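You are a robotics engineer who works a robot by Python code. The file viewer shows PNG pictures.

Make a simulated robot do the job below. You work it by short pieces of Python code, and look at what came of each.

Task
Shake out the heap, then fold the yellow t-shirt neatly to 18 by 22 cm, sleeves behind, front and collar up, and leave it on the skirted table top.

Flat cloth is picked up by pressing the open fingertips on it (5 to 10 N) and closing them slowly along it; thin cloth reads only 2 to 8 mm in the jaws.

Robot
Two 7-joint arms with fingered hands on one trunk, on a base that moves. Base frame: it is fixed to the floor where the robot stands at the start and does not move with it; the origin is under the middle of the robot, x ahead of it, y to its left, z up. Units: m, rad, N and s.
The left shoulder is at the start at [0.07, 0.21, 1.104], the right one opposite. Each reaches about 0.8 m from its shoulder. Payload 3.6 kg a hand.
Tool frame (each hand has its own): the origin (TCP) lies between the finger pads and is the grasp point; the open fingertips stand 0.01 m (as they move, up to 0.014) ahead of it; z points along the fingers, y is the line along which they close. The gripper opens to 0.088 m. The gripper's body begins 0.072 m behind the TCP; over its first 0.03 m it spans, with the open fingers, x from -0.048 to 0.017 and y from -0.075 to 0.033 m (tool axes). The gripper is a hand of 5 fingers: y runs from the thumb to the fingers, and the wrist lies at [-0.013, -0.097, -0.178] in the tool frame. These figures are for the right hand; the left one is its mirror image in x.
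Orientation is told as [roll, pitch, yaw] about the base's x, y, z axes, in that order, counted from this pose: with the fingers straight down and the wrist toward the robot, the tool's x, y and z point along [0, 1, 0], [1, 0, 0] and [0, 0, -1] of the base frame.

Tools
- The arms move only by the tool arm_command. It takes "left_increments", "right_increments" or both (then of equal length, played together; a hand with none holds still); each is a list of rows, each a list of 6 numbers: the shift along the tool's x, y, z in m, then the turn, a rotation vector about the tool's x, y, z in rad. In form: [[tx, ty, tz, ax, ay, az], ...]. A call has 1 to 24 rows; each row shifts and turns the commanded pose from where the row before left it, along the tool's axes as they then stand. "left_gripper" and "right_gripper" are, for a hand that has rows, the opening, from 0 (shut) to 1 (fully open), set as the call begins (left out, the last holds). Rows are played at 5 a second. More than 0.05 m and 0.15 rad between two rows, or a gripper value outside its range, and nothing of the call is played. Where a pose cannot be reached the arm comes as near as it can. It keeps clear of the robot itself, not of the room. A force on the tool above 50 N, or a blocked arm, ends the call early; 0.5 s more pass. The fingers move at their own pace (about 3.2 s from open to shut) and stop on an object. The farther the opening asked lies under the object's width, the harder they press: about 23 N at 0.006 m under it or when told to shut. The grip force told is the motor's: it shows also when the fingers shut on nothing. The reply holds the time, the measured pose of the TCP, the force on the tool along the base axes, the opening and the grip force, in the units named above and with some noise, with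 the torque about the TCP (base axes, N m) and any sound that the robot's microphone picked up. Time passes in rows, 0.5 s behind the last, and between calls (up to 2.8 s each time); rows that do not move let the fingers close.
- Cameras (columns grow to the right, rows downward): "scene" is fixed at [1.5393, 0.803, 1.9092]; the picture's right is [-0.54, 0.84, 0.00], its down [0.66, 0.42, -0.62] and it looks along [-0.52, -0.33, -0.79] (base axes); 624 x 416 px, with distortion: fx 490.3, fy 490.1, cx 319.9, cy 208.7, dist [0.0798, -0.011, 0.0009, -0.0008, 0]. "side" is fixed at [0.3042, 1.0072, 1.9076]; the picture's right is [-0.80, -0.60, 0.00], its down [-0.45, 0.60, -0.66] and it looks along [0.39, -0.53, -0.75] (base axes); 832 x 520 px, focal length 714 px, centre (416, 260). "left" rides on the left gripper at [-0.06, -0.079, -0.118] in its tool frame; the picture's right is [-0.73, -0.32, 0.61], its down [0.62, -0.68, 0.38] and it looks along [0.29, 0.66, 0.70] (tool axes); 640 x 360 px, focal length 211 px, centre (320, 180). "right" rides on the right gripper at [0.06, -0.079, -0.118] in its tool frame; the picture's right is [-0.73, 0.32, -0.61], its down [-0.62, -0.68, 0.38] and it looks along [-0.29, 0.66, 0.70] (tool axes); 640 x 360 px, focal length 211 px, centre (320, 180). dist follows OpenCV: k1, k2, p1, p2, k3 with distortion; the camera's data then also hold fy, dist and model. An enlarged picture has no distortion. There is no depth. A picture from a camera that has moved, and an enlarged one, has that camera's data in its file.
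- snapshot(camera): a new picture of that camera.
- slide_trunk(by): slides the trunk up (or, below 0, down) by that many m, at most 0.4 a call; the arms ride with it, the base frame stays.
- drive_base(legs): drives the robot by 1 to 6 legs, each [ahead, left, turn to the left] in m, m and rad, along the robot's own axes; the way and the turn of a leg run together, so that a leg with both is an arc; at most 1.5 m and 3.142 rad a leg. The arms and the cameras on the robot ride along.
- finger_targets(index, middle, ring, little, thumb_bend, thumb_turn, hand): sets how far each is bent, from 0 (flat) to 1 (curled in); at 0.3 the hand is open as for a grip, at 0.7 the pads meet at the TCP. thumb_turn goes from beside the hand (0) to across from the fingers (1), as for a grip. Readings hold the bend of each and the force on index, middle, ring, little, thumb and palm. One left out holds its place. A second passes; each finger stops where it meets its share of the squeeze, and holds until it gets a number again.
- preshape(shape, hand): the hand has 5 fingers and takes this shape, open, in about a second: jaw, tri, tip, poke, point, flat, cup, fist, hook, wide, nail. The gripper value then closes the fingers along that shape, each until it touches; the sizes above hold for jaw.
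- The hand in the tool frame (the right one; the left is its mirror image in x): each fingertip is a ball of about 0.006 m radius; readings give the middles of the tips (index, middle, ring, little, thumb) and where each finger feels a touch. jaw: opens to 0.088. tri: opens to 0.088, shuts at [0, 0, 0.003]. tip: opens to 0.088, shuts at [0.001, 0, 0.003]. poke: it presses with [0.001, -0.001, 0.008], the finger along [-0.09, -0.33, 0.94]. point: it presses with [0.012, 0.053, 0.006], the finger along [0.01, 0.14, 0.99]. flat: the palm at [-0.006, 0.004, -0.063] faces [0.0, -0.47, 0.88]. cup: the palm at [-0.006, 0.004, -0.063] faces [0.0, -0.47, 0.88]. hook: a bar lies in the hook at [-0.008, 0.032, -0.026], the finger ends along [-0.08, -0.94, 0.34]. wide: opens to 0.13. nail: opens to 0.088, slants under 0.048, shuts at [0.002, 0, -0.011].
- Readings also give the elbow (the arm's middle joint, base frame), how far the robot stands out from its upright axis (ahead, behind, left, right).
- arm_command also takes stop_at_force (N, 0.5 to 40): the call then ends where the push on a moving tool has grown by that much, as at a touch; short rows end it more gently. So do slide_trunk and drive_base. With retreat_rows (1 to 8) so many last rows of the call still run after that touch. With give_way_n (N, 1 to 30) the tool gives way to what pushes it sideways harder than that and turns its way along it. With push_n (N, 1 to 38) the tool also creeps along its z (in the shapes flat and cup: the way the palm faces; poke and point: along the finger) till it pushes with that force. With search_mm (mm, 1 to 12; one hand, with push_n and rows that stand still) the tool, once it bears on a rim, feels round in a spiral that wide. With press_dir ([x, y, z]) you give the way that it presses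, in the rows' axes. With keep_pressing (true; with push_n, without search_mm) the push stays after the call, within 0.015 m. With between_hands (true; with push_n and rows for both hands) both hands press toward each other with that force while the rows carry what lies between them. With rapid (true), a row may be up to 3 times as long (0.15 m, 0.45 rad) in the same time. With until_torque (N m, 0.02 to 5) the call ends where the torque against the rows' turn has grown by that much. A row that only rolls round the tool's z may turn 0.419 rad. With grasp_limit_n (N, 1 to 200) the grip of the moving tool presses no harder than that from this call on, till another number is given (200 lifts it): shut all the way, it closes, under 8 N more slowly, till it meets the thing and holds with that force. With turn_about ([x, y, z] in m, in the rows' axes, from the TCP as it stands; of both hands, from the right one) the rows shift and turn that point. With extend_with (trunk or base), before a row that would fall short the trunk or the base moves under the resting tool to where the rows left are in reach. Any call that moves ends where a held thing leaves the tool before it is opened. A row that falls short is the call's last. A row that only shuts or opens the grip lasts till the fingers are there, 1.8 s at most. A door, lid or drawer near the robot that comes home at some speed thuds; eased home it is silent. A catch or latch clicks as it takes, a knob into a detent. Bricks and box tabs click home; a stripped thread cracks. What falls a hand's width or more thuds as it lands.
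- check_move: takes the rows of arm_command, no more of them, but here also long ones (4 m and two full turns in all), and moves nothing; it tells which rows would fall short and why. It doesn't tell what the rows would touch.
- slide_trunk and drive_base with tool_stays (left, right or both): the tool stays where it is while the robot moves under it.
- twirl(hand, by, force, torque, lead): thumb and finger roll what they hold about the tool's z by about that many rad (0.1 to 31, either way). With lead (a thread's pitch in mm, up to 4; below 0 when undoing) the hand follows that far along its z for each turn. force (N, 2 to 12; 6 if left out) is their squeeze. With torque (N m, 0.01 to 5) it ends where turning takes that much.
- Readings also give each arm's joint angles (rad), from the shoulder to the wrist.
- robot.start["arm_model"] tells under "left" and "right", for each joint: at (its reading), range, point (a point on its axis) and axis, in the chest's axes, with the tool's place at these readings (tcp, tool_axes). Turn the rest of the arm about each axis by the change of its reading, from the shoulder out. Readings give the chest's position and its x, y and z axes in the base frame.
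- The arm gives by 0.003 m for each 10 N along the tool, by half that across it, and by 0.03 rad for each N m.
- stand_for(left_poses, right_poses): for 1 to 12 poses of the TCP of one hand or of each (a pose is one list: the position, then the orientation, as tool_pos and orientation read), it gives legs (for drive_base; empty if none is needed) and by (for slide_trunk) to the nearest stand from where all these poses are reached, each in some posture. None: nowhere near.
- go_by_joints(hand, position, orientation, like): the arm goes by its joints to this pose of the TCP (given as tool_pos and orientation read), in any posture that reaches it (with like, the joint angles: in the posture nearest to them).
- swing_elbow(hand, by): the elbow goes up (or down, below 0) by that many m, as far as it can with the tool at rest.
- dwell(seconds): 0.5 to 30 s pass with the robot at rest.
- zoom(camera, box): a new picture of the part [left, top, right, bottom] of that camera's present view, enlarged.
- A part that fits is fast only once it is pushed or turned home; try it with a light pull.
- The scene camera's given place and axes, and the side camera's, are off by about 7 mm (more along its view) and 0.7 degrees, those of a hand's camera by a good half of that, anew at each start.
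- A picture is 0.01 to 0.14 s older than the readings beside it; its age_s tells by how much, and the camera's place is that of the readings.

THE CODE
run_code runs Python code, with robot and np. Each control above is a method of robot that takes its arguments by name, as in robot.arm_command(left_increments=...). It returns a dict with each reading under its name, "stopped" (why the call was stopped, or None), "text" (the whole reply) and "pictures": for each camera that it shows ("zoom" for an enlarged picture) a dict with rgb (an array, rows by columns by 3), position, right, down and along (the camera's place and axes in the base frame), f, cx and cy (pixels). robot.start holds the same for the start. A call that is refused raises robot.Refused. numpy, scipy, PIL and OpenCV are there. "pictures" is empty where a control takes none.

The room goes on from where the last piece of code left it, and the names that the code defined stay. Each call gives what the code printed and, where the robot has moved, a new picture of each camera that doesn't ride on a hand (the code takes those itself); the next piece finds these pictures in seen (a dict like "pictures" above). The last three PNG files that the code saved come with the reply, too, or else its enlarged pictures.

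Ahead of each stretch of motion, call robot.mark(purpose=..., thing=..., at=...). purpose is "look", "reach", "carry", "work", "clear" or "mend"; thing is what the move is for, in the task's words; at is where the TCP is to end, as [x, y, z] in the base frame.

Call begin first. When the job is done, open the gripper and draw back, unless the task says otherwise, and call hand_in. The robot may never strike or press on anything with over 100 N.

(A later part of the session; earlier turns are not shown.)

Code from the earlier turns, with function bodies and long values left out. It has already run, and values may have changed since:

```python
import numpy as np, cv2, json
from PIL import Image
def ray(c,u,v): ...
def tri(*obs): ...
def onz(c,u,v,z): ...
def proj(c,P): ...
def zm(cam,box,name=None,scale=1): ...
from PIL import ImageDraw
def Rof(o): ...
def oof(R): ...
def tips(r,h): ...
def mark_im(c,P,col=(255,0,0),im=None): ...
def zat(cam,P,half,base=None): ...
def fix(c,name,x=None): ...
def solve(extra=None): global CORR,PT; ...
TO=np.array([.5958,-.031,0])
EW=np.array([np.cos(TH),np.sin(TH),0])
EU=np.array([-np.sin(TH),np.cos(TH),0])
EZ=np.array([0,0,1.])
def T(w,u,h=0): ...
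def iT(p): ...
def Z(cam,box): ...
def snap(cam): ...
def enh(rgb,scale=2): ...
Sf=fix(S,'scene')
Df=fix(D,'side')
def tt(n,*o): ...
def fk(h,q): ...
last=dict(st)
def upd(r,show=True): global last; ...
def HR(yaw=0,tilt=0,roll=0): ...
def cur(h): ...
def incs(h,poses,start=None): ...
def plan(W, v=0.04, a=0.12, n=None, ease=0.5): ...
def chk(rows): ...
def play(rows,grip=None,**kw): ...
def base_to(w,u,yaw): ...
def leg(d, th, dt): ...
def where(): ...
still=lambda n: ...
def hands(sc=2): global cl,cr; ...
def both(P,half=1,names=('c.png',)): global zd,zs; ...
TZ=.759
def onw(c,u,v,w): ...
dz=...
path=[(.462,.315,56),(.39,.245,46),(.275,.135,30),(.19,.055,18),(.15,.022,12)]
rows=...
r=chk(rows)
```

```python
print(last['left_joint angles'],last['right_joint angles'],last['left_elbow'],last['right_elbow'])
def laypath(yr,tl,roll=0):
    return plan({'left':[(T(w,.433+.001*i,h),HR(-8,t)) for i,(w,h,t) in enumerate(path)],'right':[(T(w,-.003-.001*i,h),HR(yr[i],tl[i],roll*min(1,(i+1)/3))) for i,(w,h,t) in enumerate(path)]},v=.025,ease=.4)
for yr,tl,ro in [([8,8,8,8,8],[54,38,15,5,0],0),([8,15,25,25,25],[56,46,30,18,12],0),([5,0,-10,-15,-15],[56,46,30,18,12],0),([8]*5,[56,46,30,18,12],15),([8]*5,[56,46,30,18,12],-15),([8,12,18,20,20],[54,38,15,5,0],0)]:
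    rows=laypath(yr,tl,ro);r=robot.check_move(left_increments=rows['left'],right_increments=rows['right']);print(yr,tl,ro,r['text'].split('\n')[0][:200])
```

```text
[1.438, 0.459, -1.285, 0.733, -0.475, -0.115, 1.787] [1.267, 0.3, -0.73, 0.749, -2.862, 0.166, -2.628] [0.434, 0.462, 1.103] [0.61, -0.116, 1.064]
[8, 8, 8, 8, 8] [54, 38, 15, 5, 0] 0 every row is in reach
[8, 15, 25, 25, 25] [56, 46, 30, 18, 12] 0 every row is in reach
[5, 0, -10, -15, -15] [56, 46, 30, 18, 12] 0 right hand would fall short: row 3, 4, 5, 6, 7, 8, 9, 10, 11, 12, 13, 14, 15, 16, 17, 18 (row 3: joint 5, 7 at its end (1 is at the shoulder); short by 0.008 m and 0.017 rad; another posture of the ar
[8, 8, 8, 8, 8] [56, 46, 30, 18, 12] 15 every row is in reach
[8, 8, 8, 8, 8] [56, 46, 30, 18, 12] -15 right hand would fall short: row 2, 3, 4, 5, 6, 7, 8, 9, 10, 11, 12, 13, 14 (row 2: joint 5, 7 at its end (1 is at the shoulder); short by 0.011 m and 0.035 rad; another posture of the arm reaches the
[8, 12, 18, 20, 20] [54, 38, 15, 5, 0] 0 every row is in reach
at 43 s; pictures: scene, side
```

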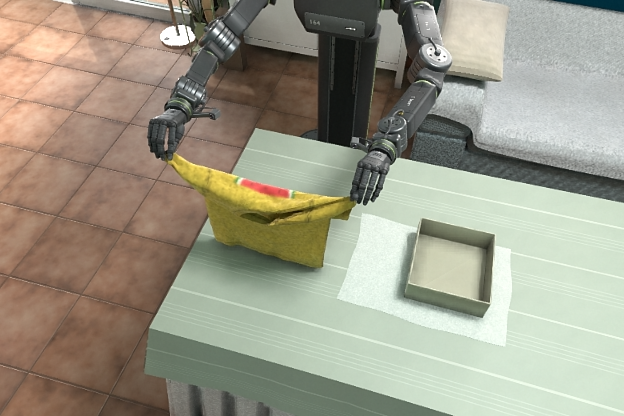

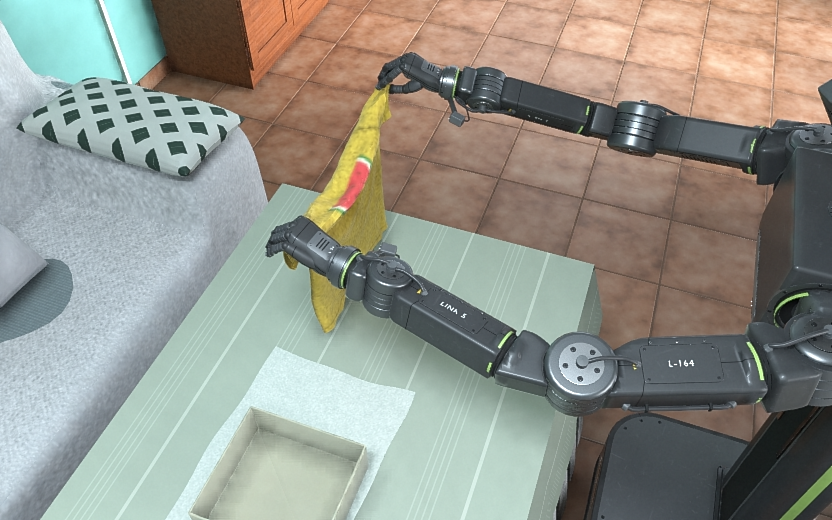

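```python
rows=plan({'left':[(T(w,.433+.001*i,h),HR(-10,[54,40,20,8,3][i])) for i,(w,h,t) in enumerate(path)],'right':[(T(w,-.003-.001*i,h),HR([8,12,15,15,15][i],[54,38,16,6,2][i])) for i,(w,h,t) in enumerate(path)]},v=.025,ease=.4)
r=chk(rows)
if 'every row' in r['text']:
    robot.mark(purpose='carry',thing='yellow t-shirt',at=list(map(float,T(.15,-.007,.022))))
    play(rows);hands();both(T(.28,.215,.0),1.5)
    print(last['left_joint angles'],last['right_joint angles'])
```

```text
22 rows: every row is in reach
left fingertips at the last pose, as now bent (base frame): [[0.615, 0.425, 0.778], [0.608, 0.438, 0.779], [0.61, 0.453, 0.779], [0.61, 0.466, 0.79], [0.627, 0.434, 0.784]]
right fingertips at the last pose, as now bent (base frame): [[0.74, 0.012, 0.777], [0.747, -0.002, 0.778], [0.752, -0.014, 0.779], [0.759, -0.025, 0.79], [0.736, 0.001, 0.777]]
t 48.4 stopped None
  left [0.1502 0.4364 0.0221] ori [ 0.1 -3.2 -9.8] F [0.3, -0.3, 0.1] w 0.0 g 23.6 ff [0.0, 0.0, 0.0, 0.0, 0.1, 0.0]
  right [ 0.1496 -0.0063  0.0214] ori [-0.1 -1.8 14.9] F [-0.2, 0.1, -0.1] w 0.0 g 10.3 ff [0.1, 0.0, 0.0, 0.0, 0.1, 0.0]
  > left joints allow a turn about the tool's z of: [0.524, -2.443]
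  > right joints allow a turn about the tool's z of: [0.524, -0.349]
side picture starts at column 624
[1.566, 0.997, -2.171, 1.911, 0.483, -0.674, 1.414] [0.689, 0.929, -1.035, 1.894, -2.529, 0.97, -2.424]
at 48 s; pictures: scene, side, a.png, b.png, c.png
```

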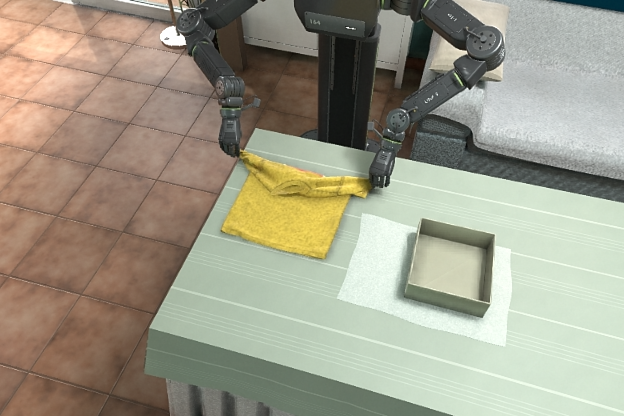

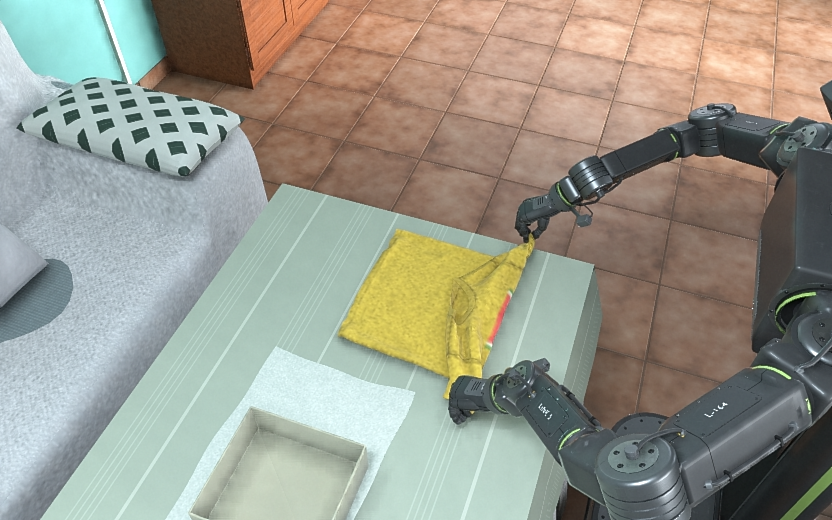

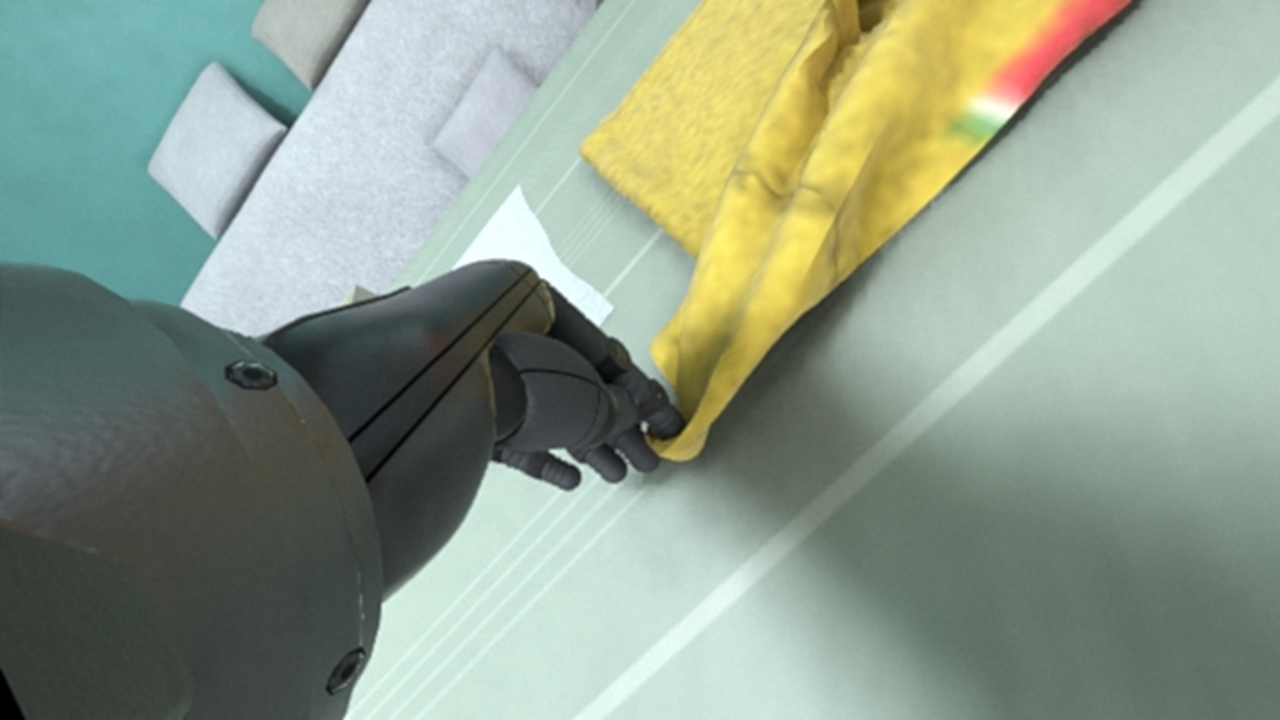

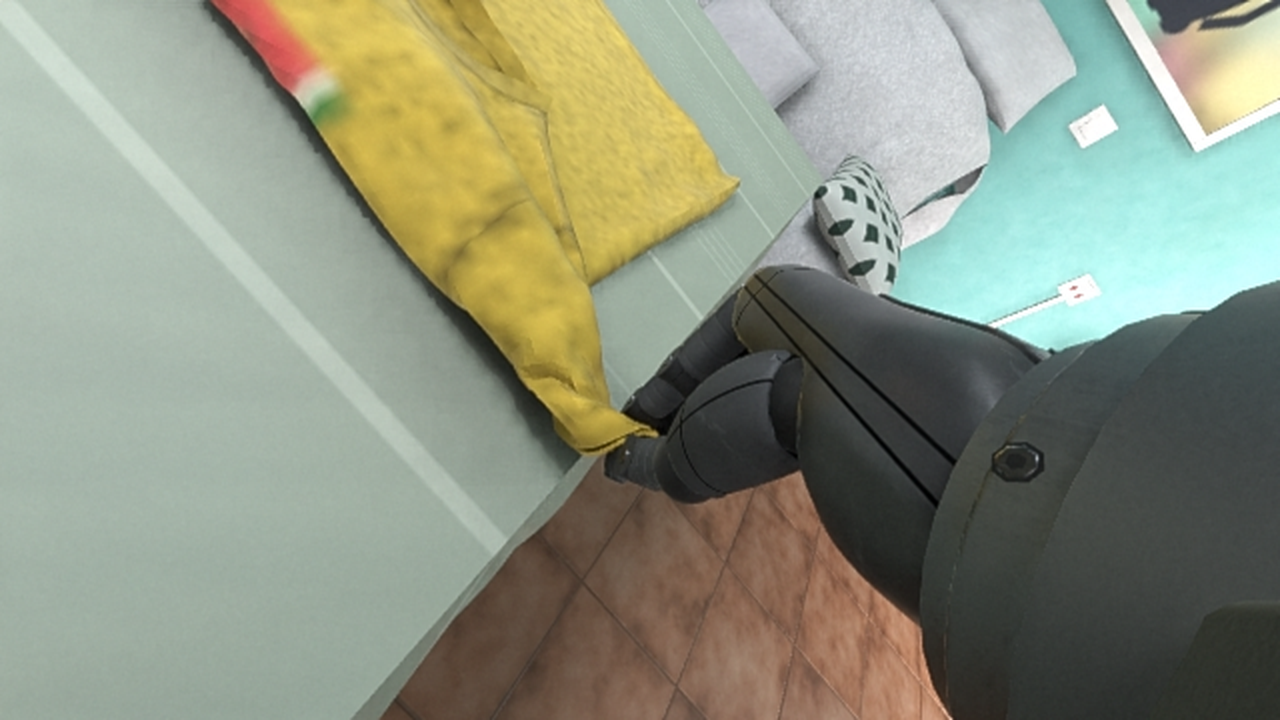

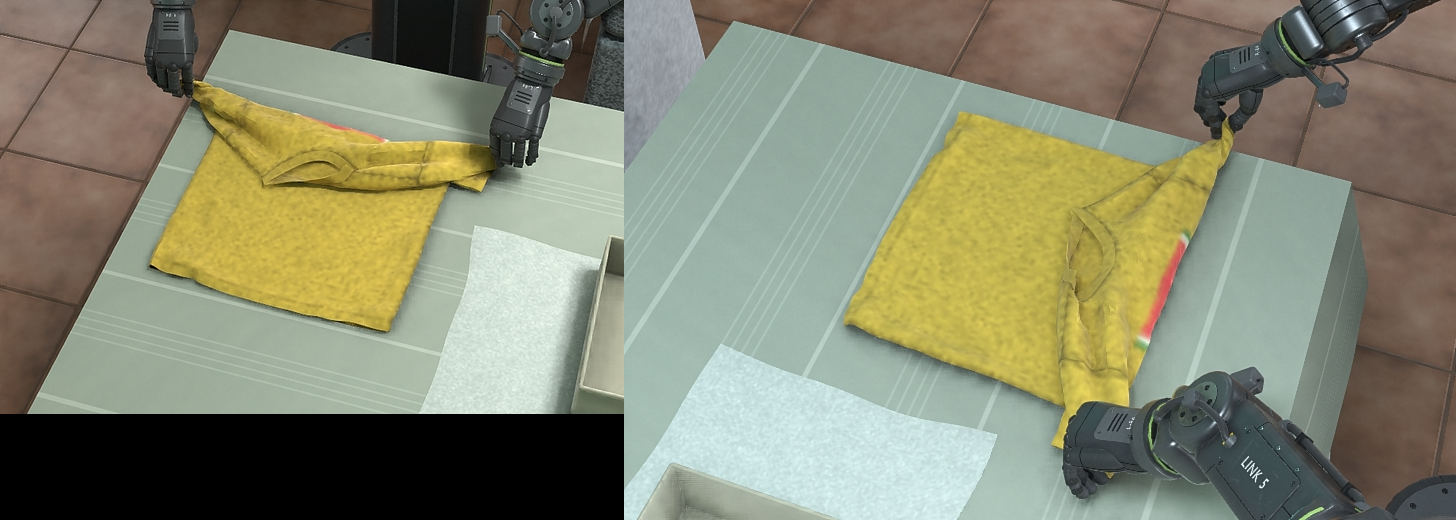

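```python
def rect(c,wr,ur,h=.004,ppm=2000):
    ws=np.arange(wr[1],wr[0],-1/ppm);us=np.arange(ur[1],ur[0],-1/ppm)
    Wg,Ug=np.meshgrid(ws,us,indexing='ij')
    P=TO+Wg[...,None]*EW+Ug[...,None]*EU+(TZ+h)*EZ
    uv=proj(c,P.reshape(-1,3)).reshape(*Wg.shape,2).astype(np.float32)
    return cv2.remap(c['rgb'],uv[...,0]-.5,uv[...,1]-.5,cv2.INTER_CUBIC)
def grid(img,wr,ur,ppm=2000,step=.05):
    im=Image.fromarray(img);d=ImageDraw.Draw(im)
    for w in np.arange(np.ceil(wr[0]/step)*step,wr[1],step):
        y=(wr[1]-w)*ppm;d.text((2,y-10),'w%.2f'%w,fill=(0,0,160))
        for u in np.arange(np.ceil(ur[0]/step)*step,ur[1],step):
            x=(ur[1]-u)*ppm;d.line([x-4,y,x+4,y],fill=(0,0,255));d.line([x,y-4,x,y+4],fill=(0,0,255))
    for u in np.arange(np.ceil(ur[0]/step)*step,ur[1],step): d.text(((ur[1]-u)*ppm+2,2),'u%.2f'%u,fill=(0,0,160))
    return im
def cover(cam,wr,ur):
    base={'scene':Sf,'side':Df}[cam];H,W=base['rgb'].shape[:2]
    uv=proj(base,[T(w,u) for w in wr for u in ur]);a=np.maximum(uv.min(0)-3,0);b=np.minimum(uv.max(0)+3,[W,H])
    return Z(cam,[a[0],a[1],b[0],b[1]])
def top(wr=(-.03,.52),ur=(-.05,.50),h=.004,ppm=1800,e=True):
    global ts,td
    ts=cover('scene',wr,ur);td=cover('side',wr,ur)
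    for c,n in ((ts,'top_scene.png'),(td,'top_side.png')):
        im=rect(c,wr,ur,h,ppm)
        if e: im=np.array(enh(im,1))
        grid(im,wr,ur,ppm).save(n)
top()
a=Z('side',[425,235,545,400]);enh(a['rgb'],2).save('a.png')
```

```text
at 48 s; pictures: top_scene.png, top_side.png, a.png
```

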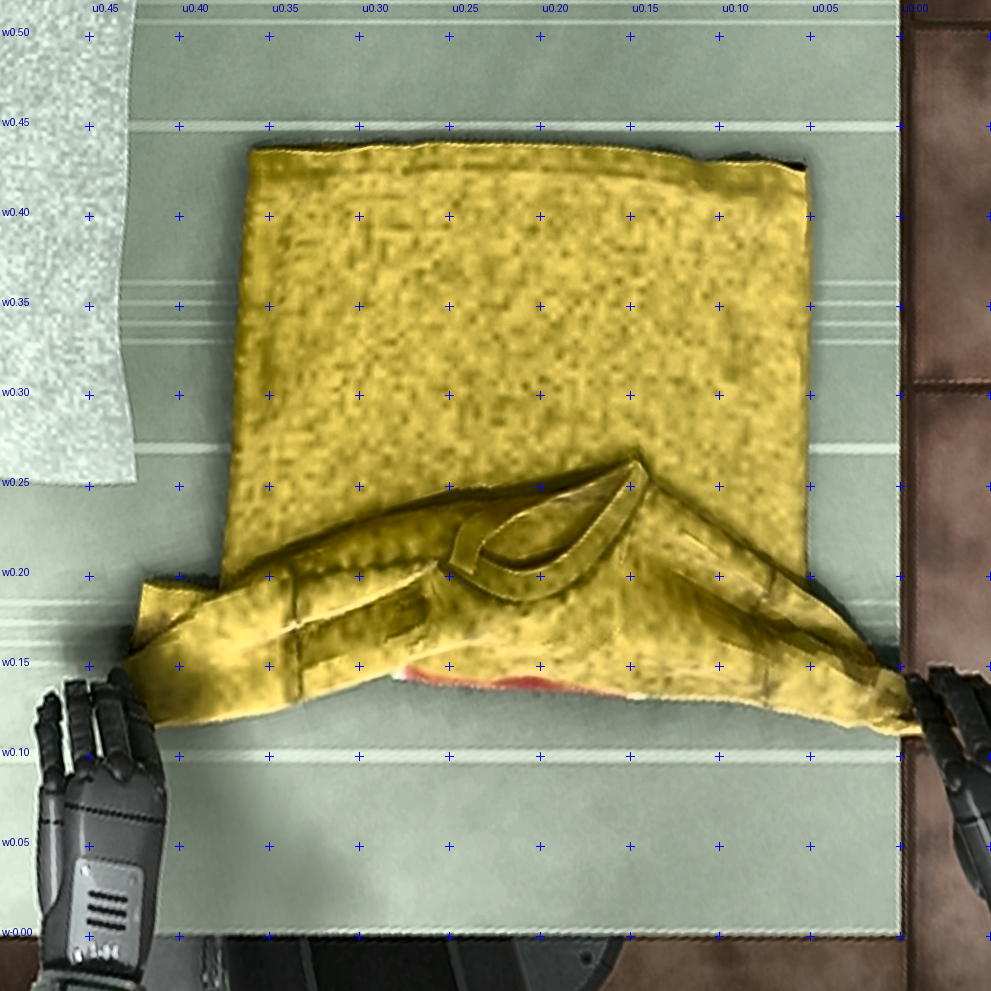

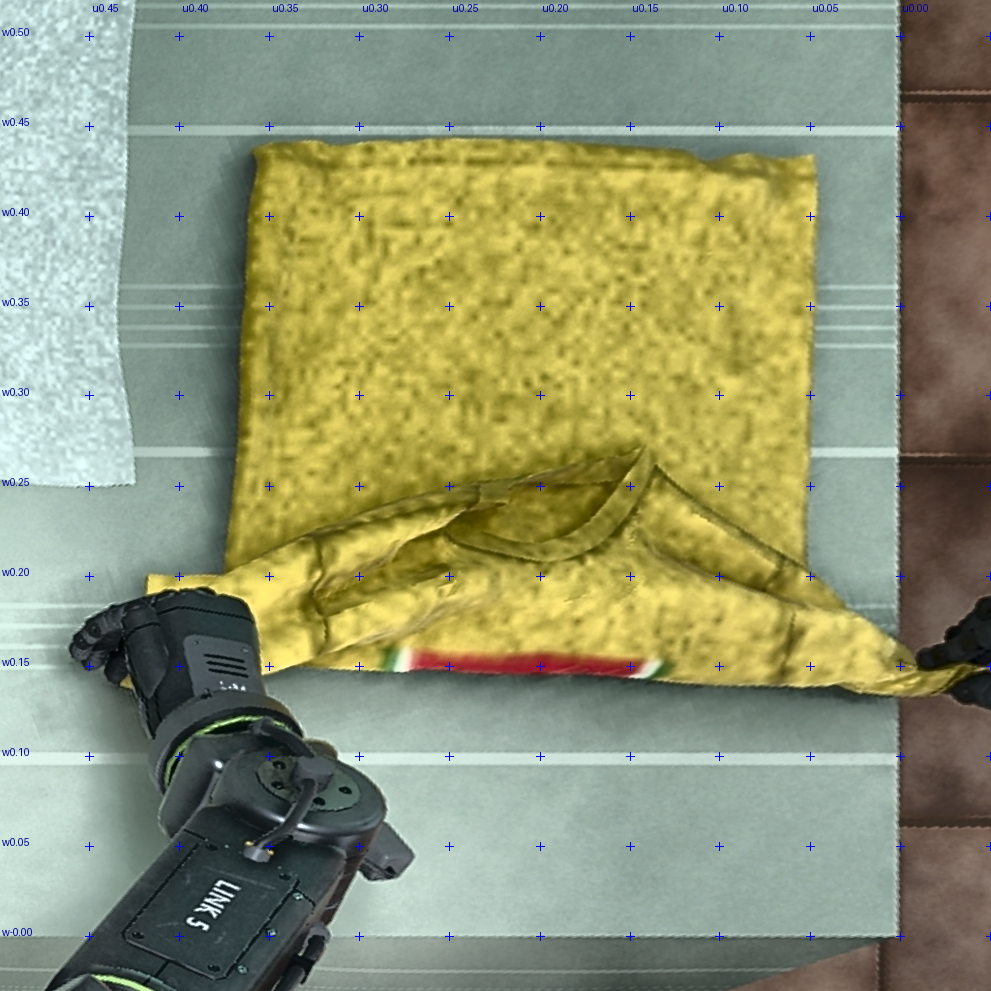

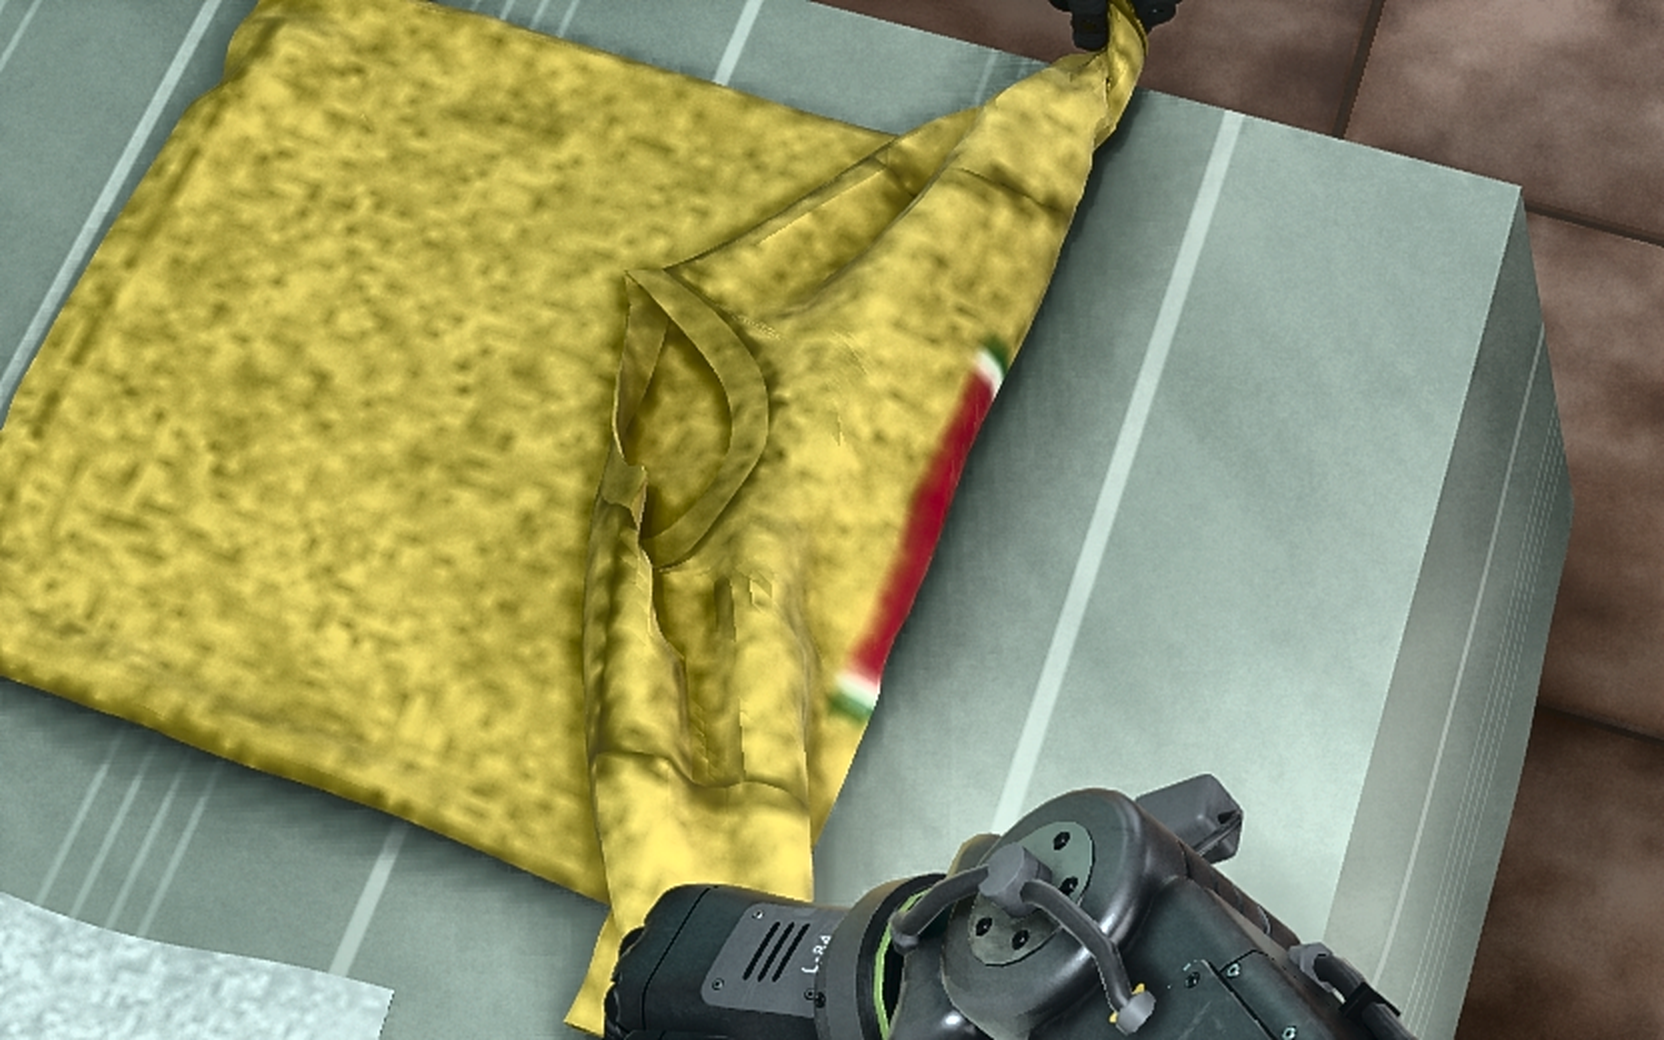

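```python
robot.mark(purpose='clear',thing='yellow t-shirt sleeve',at=list(map(float,T(.145,.455,.02))))
rows=plan({'left':[(T(.14,.445,.018),HR(-10,3))]},n=6)
play(rows,{'left':.5})
robot.mark(purpose='reach',thing='yellow t-shirt collar',at=list(map(float,T(.205,.285,.085))))
rows=plan({'left':[(T(.135,.46,.05),HR(-10,3)),(T(.16,.41,.10),HR(-10,2)),(T(.205,.285,.085),HR(-12,0))]},v=.035)
r=chk(rows)
if 'every row' in r['text']:
    play(rows)
    cl=snap('left');enh(cl['rgb']).save('a.png')
    zs=Z('scene',[255,150,380,215]);enh(zs['rgb']).save('b.png')
    zd=Z('side',[400,260,540,420]);enh(zd['rgb'],1.6).save('c.png')
```

```text
t 50.1 stopped None
  left [0.1398 0.4454 0.0175] ori [-0.1 -2.7 -9.7] F [0.3, -0.1, 0.2] w 0.0427 g 0.0 ff [0.0, 0.0, 0.0, 0.0, 0.0, 0.0]
  right [ 0.1497 -0.0064  0.0217] ori [-0.1 -1.8 14.9] F [-0.5, 0.4, -0.1] w 0.0 g 10.5 ff [0.0, 0.1, 0.1, 0.0, 0.1, 0.0]
  > left joints allow a turn about the tool's z of: [0.524, -2.443]
9 rows: every row is in reach
left fingertips at the last pose, as now bent (base frame): [[0.738, 0.297, 0.84], [0.737, 0.312, 0.841], [0.736, 0.325, 0.844], [0.737, 0.338, 0.854], [0.682, 0.298, 0.841]]
t 52.5 stopped None
  left [0.2037 0.284  0.0851] ori [  0.1  -0.1 -12.2] F [-0.2, 0.2, -0.1] w 0.0427 g 0.0 ff [0.0, 0.1, 0.0, 0.0, 0.0, 0.0]
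  right [ 0.1496 -0.0067  0.0217] ori [-0.1 -1.8 14.9] F [0.2, -0.1, -0.1] w 0.0 g 9.9 ff [0.1, 0.1, 0.1, 0.0, 0.0, 0.0]
  > left joints allow a turn about the tool's z of: [0.524, -1.745]
at 52 s; pictures: scene, side, a.png, b.png, c.png
```

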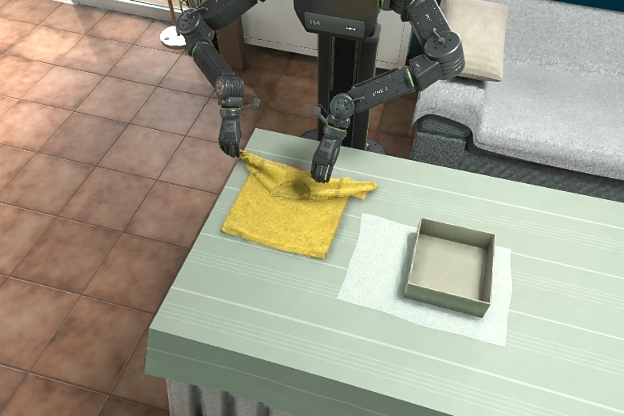

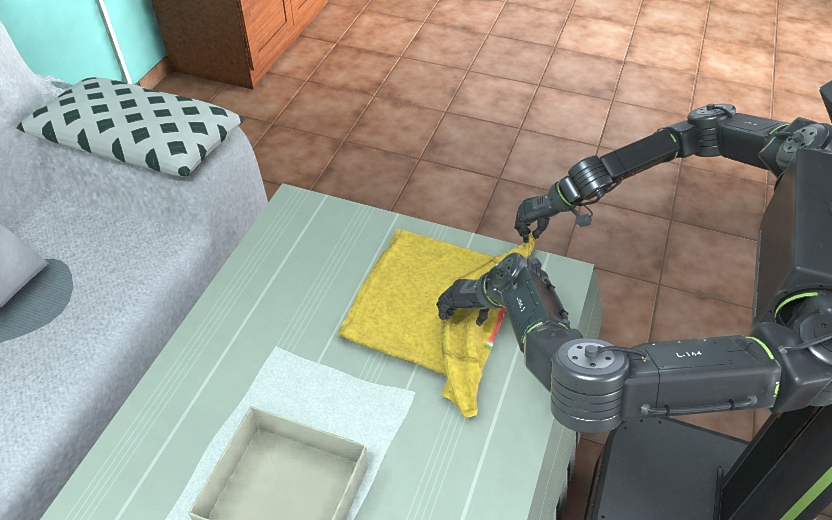

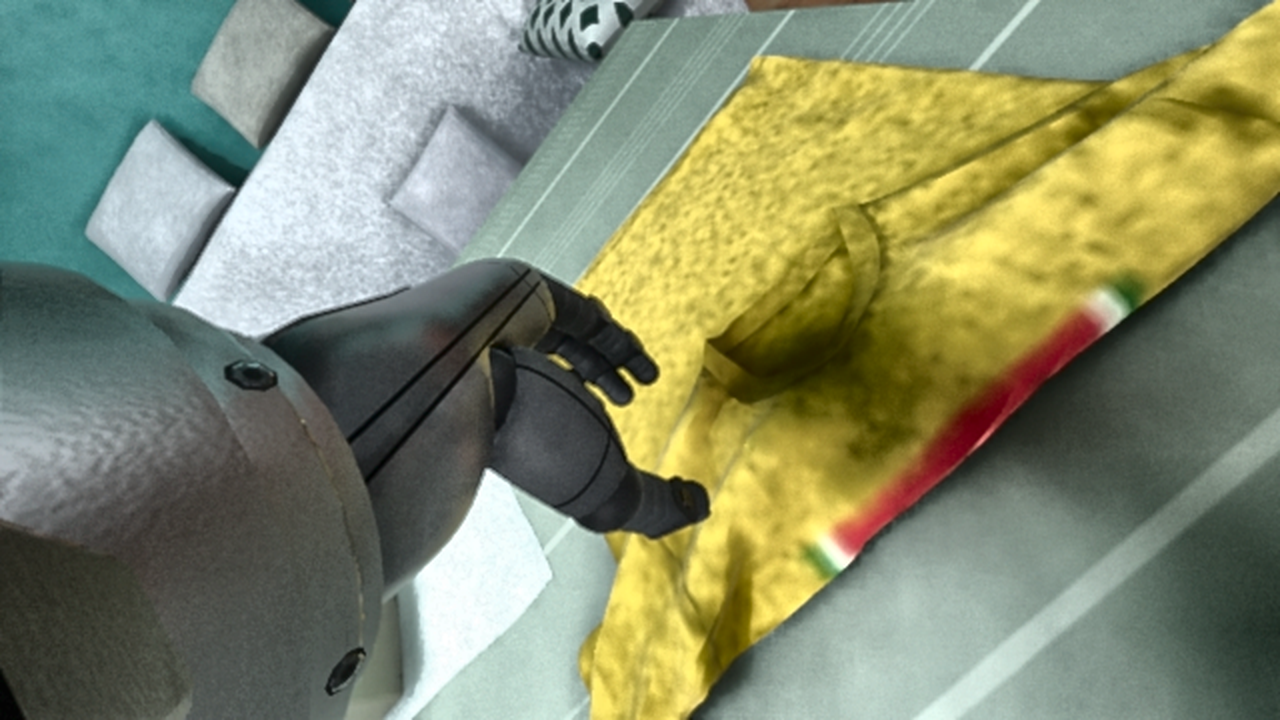

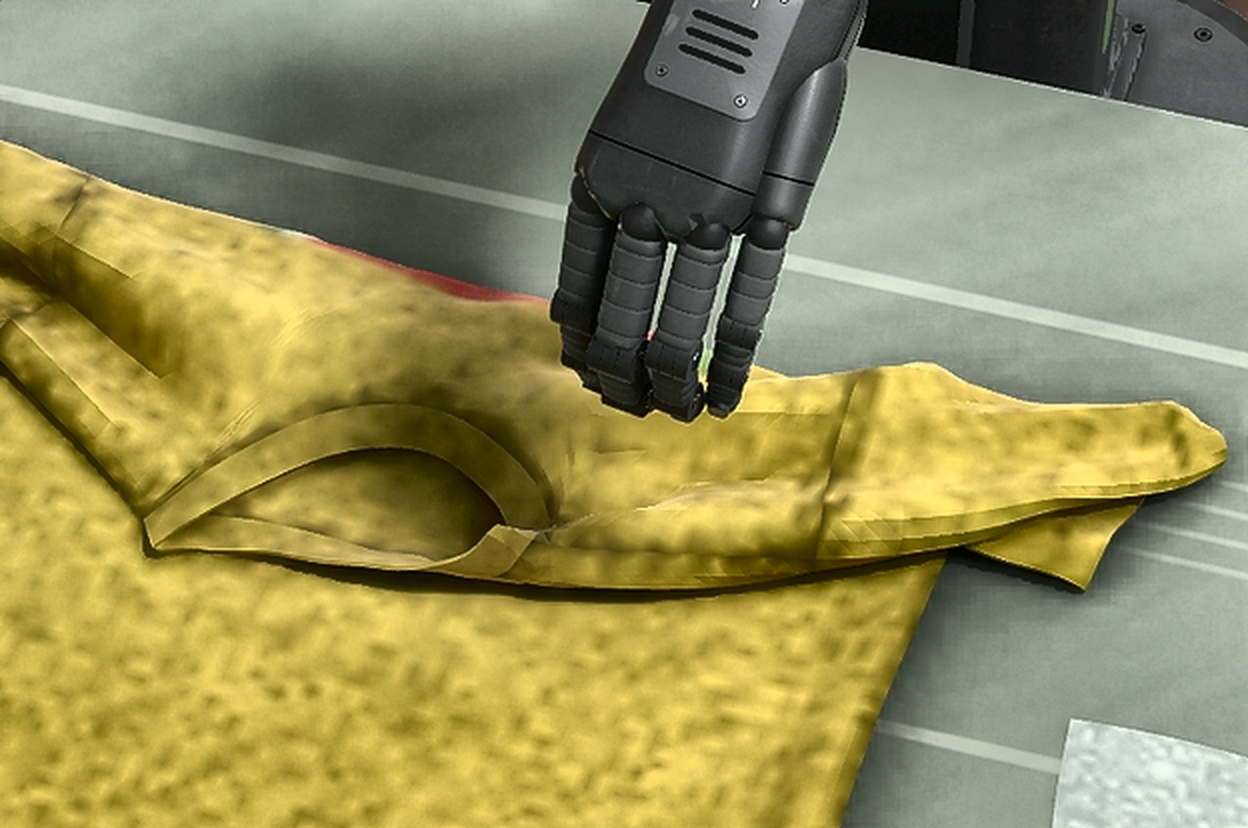

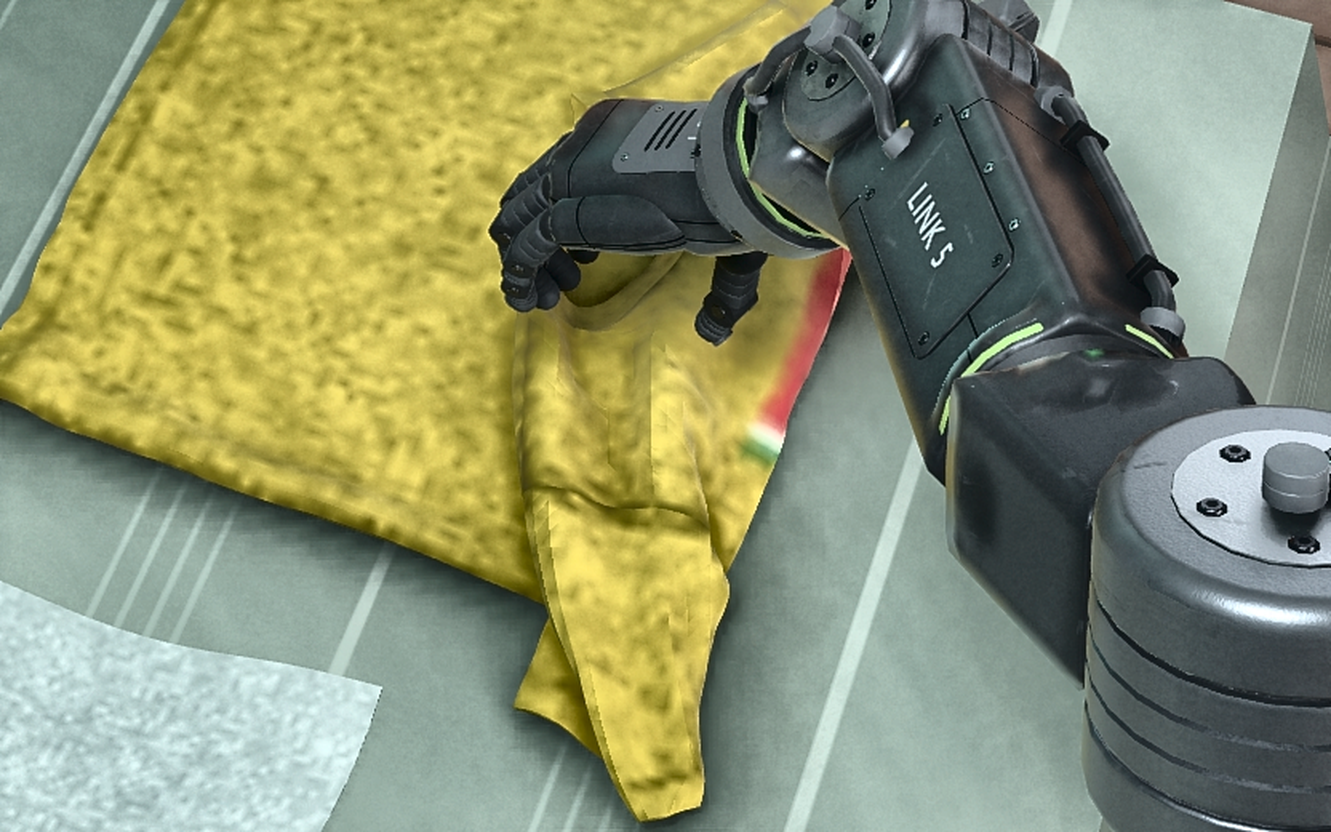

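```python
tt('neck L top',(zs,498/2,525/2),(cl,707/2,341/2))
tt('neck R',(zs,150/2,548/2),(cl,834/2,208/2),(zd,571/1.6,95/1.6))
tt('collar L low',(zs,556/2,527/2),(cl,745/2,402/2))
tt('seam edge',(zs,820/2,556/2),(zd,526/1.6,490/1.6))
tt('seam mid',(zs,830/2,490/2),(zd,610/1.6,505/1.6))
tt('seam top',(zs,858/2,370/2),(zd,708/1.6,525/1.6))
tt('cuff tip',(zs,1225/2,455/2),(zd,640/1.6,820/1.6))
tt('cuff low',(zs,1085/2,590/2),(zd,516/1.6,707/1.6))
a=Z('left',[290,140,450,260]);enh(a['rgb']).save('a.png')
for uv in [(560,590),(640,594),(720,588)]: print([iT(onz(zs,uv[0]/2,uv[1]/2,TZ+h)) for h in (.004,.008)])
```

```text
neck L top [0.2551 0.2483 0.0363] [0.002, 0.002]
neck R [0.2723 0.146  0.01  ] [0.0004, 0.001, 0.0008]
collar L low [0.2301 0.2591 0.0098] [0.0015, 0.0015]
seam edge [0.2274 0.3409 0.0216] [0.0008, 0.0008]
seam mid [0.1976 0.3356 0.0179] [0.0021, 0.0021]
seam top [0.1596 0.3358 0.0283] [0.0004, 0.0004]
cuff tip [0.1488 0.449  0.0136] [0.0005, 0.0005]
cuff low [0.2046 0.4179 0.005 ] [0.0006, 0.0006]
[array([0.2483, 0.2673, 0.004 ]), array([0.2515, 0.2681, 0.008 ])]
[array([0.2431, 0.2907, 0.004 ]), array([0.2462, 0.2915, 0.008 ])]
[array([0.2342, 0.313 , 0.004 ]), array([0.2373, 0.3138, 0.008 ])]
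at 52 s; pictures: a.png
```

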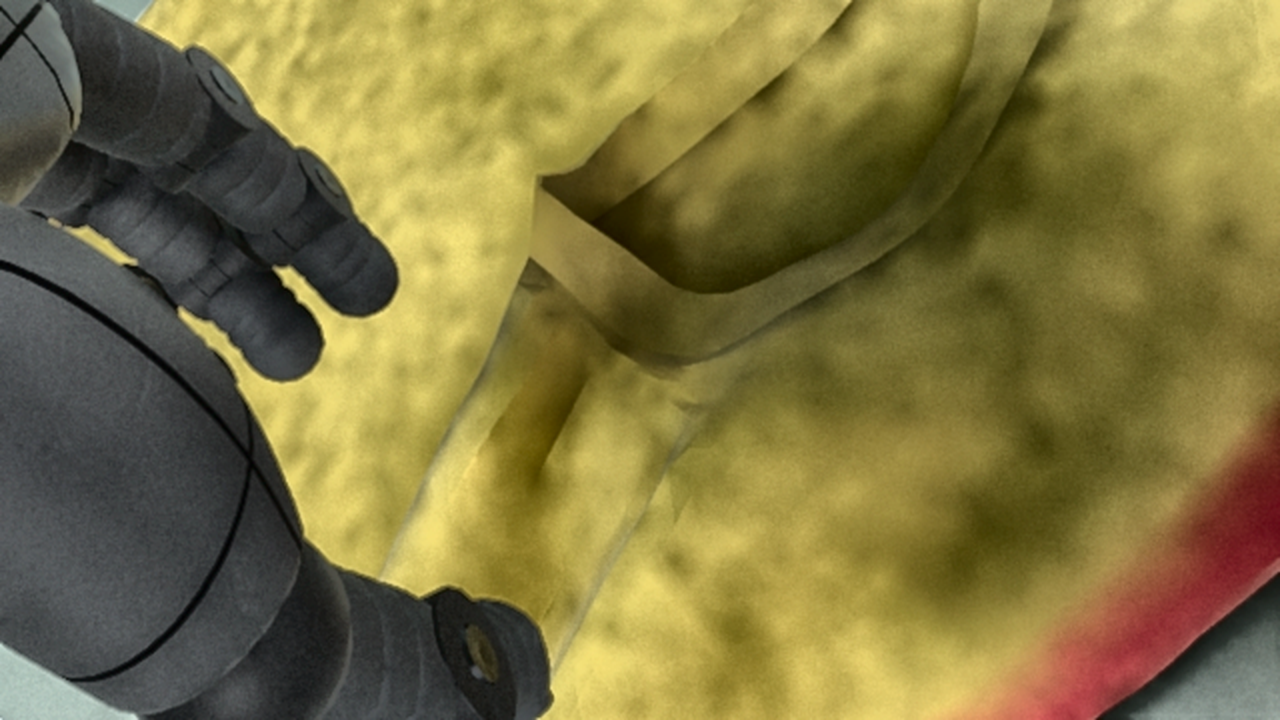

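```python
robot.mark(purpose='reach',thing='yellow t-shirt collar',at=list(map(float,T(.244,.263,.02))))
rows=plan({'left':[(T(.241,.265,.055),HR(10)),(T(.244,.263,.020),HR(14))]},v=.02)
play(rows)
r=upd(robot.arm_command(left_increments=still(9),left_gripper=0))
print(last['left_fingertips'])
robot.mark(purpose='work',thing='yellow t-shirt collar',at=list(map(float,T(.02,.288,.02))))
rows=plan({'left':[(T(.235,.265,.055),HR(12)),(T(.20,.27,.095),HR(8))]},v=.02)
play(rows)
cl=snap('left');enh(cl['rgb']).save('a.png')
zs=Z('scene',[235,135,385,225]);enh(zs['rgb']).save('b.png')
```

```text
t 54.3 stopped None
  left [0.2444 0.2626 0.0203] ori [ 0.1  0.3 13.6] F [0.2, -0.3, 0.5] w 0.0429 g 0.0 ff [0.0, 0.0, 0.0, 0.0, 0.1, 0.1]
  right [ 0.1497 -0.0072  0.0216] ori [-0.1 -1.8 14.9] F [0.5, 0.3, 0.0] w 0.0 g 10.2 ff [0.0, 0.1, 0.0, 0.0, 0.1, 0.1]
  > left joints allow a turn about the tool's z of: [0.873, -1.047]
t 58.0 stopped None
  left [0.2444 0.2626 0.0203] ori [ 0.2  0.3 13.6] F [0.3, -0.2, 0.8] w 0.0 g 22.9 ff [0.0, 0.0, 0.0, 0.1, 0.0, 0.0]
  right [ 0.1497 -0.0071  0.0215] ori [-0.1 -1.8 14.9] F [0.4, 0.2, 0.1] w 0.0 g 10.6 ff [0.1, 0.0, 0.0, 0.0, 0.0, 0.1]
  > left joints allow a turn about the tool's z of: [0.873, -1.047]
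[[-0.0061, 0.0053, 0.004], [0.0053, 0.0041, 0.004], [0.0227, -0.0012, 0.0003], [0.0359, 0.0012, -0.0098], [-0.0012, -0.0052, 0.0048]]
t 59.7 stopped None
  left [0.1994 0.27   0.0949] ori [-0.3 -0.5  8.3] F [0.0, -0.2, 0.0] w 0.0 g 23.1 ff [0.0, 0.0, 0.0, 0.0, 0.0, 0.0]
  right [ 0.1497 -0.0069  0.0215] ori [-0.1 -1.8 14.9] F [0.6, 0.2, 0.0] w 0.0 g 10.3 ff [0.0, 0.0, 0.0, 0.0, 0.1, 0.1]
  > left joints allow a turn about the tool's z of: [0.873, -1.396]
at 60 s; pictures: scene, side, a.png, b.png
```

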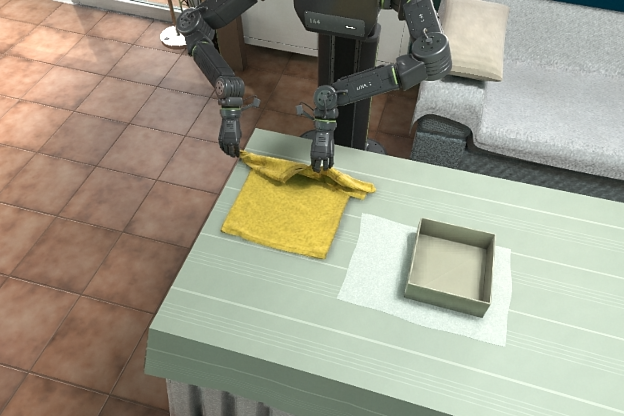

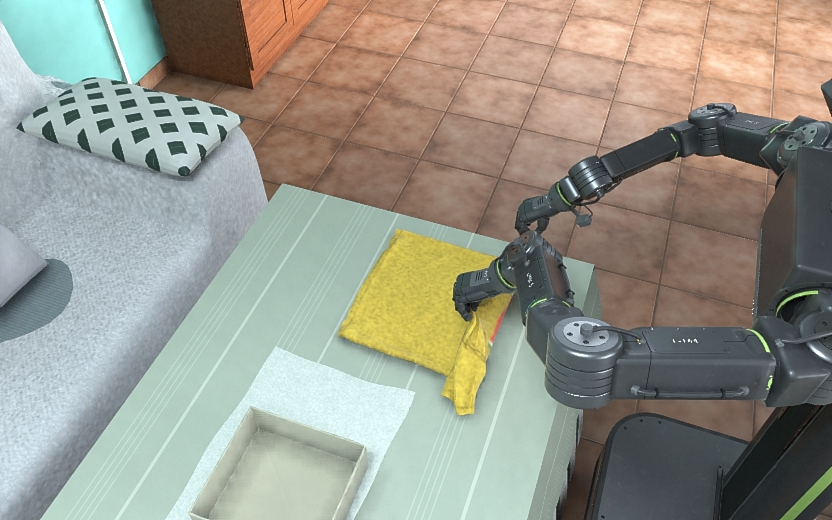

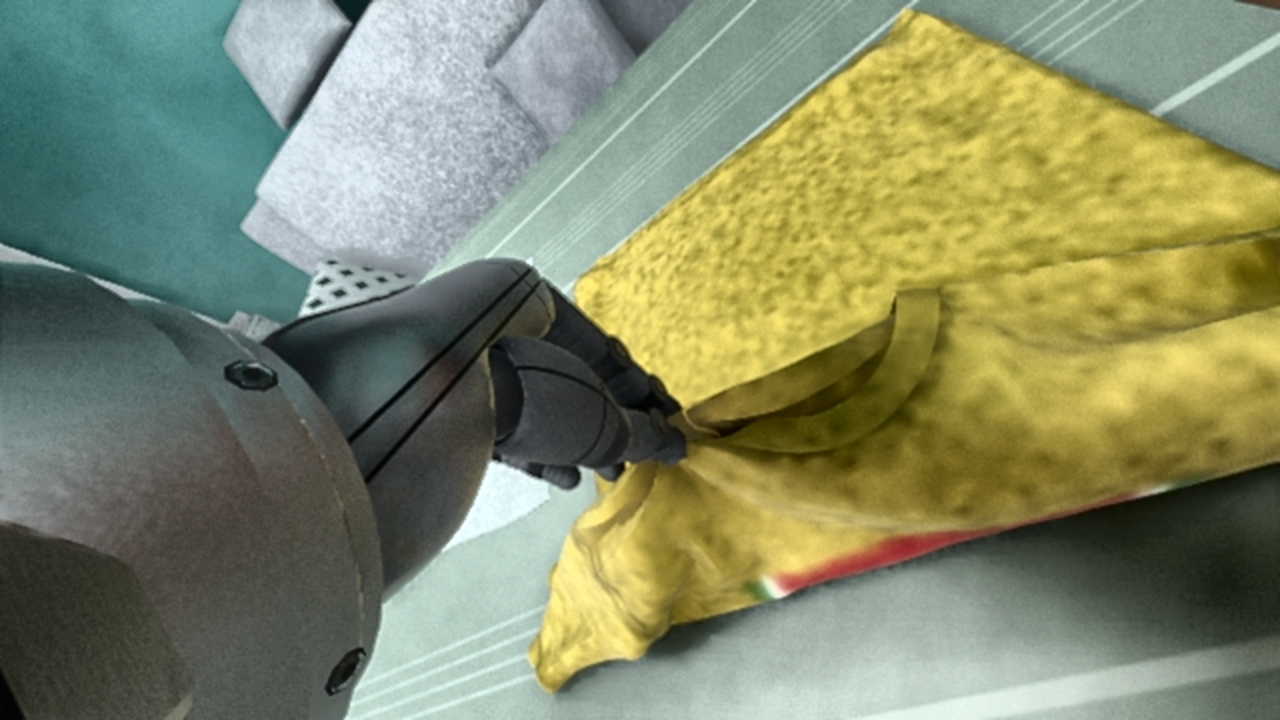

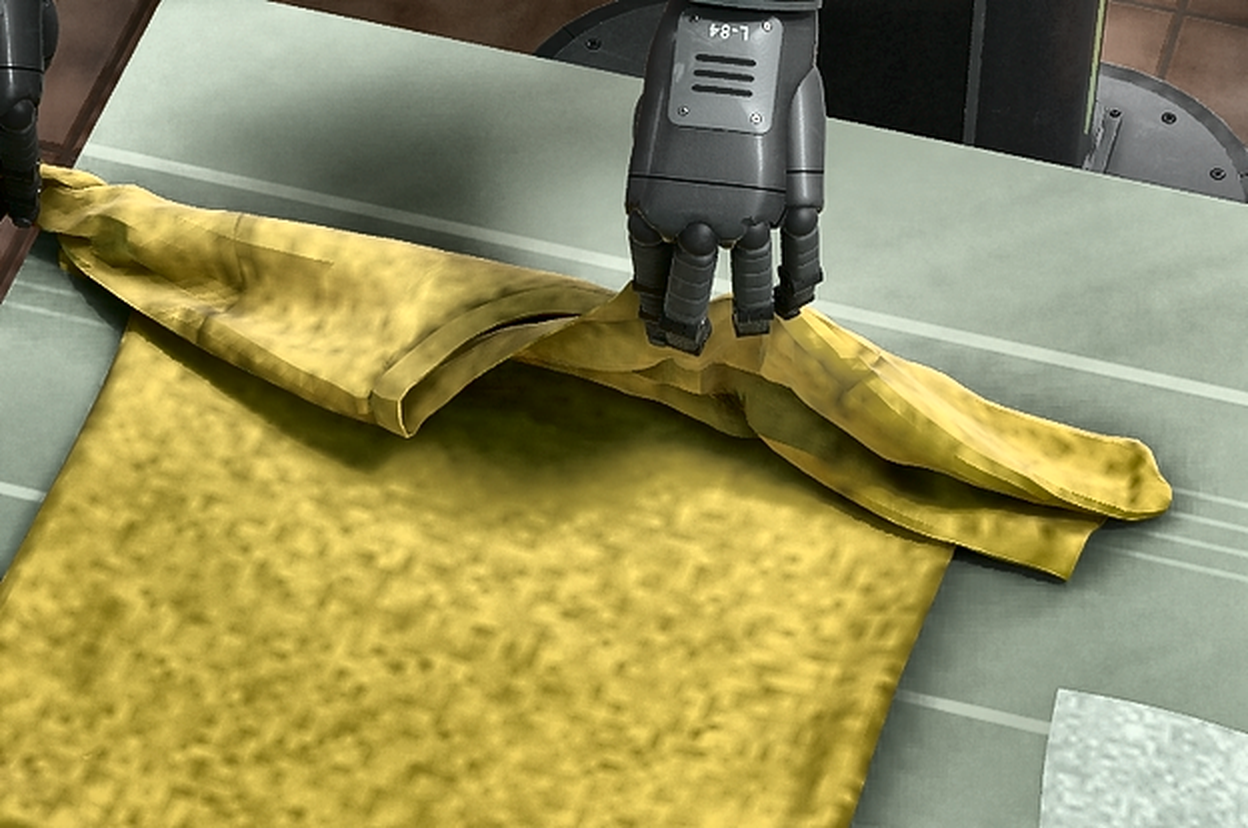

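```python
rows=plan({'left':[(T(.15,.274,.115),HR(5,8)),(T(.085,.281,.095),HR(0,18)),(T(.042,.287,.045),HR(-3,25)),(T(.032,.289,.022),HR(-3,25))],
 'right':[(T(.147,-.008,.028),HR(15,2)),(T(.138,-.011,.03),HR(15,2)),(T(.128,-.015,.022),HR(15,2)),(T(.125,-.016,.018),HR(15,2))]},v=.022)
r=chk(rows)
if 'every row' in r['text']:
    play(rows);top();cr=snap('right');enh(cr['rgb']).save('a.png')
```

```text
12 rows: left hand would fall short: row 8, 9, 10, 11, 12 (row 8: joint 3, 6 at its end (1 is at the shoulder); short by 0.012 m and 0.035 rad; another posture of the arm reaches the last pose; with extend_with the robot looks for a place from which the rows are in reach)
left fingertips at the last pose, as now bent (base frame): [[0.551, 0.251, 0.78], [0.547, 0.262, 0.779], [0.537, 0.278, 0.781], [0.532, 0.29, 0.791], [0.54, 0.254, 0.775]]
right fingertips at the last pose, as now bent (base frame): [[0.722, -0.007, 0.773], [0.727, -0.019, 0.773], [0.731, -0.03, 0.776], [0.738, -0.041, 0.787], [0.715, -0.017, 0.774]]
at 60 s; pictures: scene, side
```

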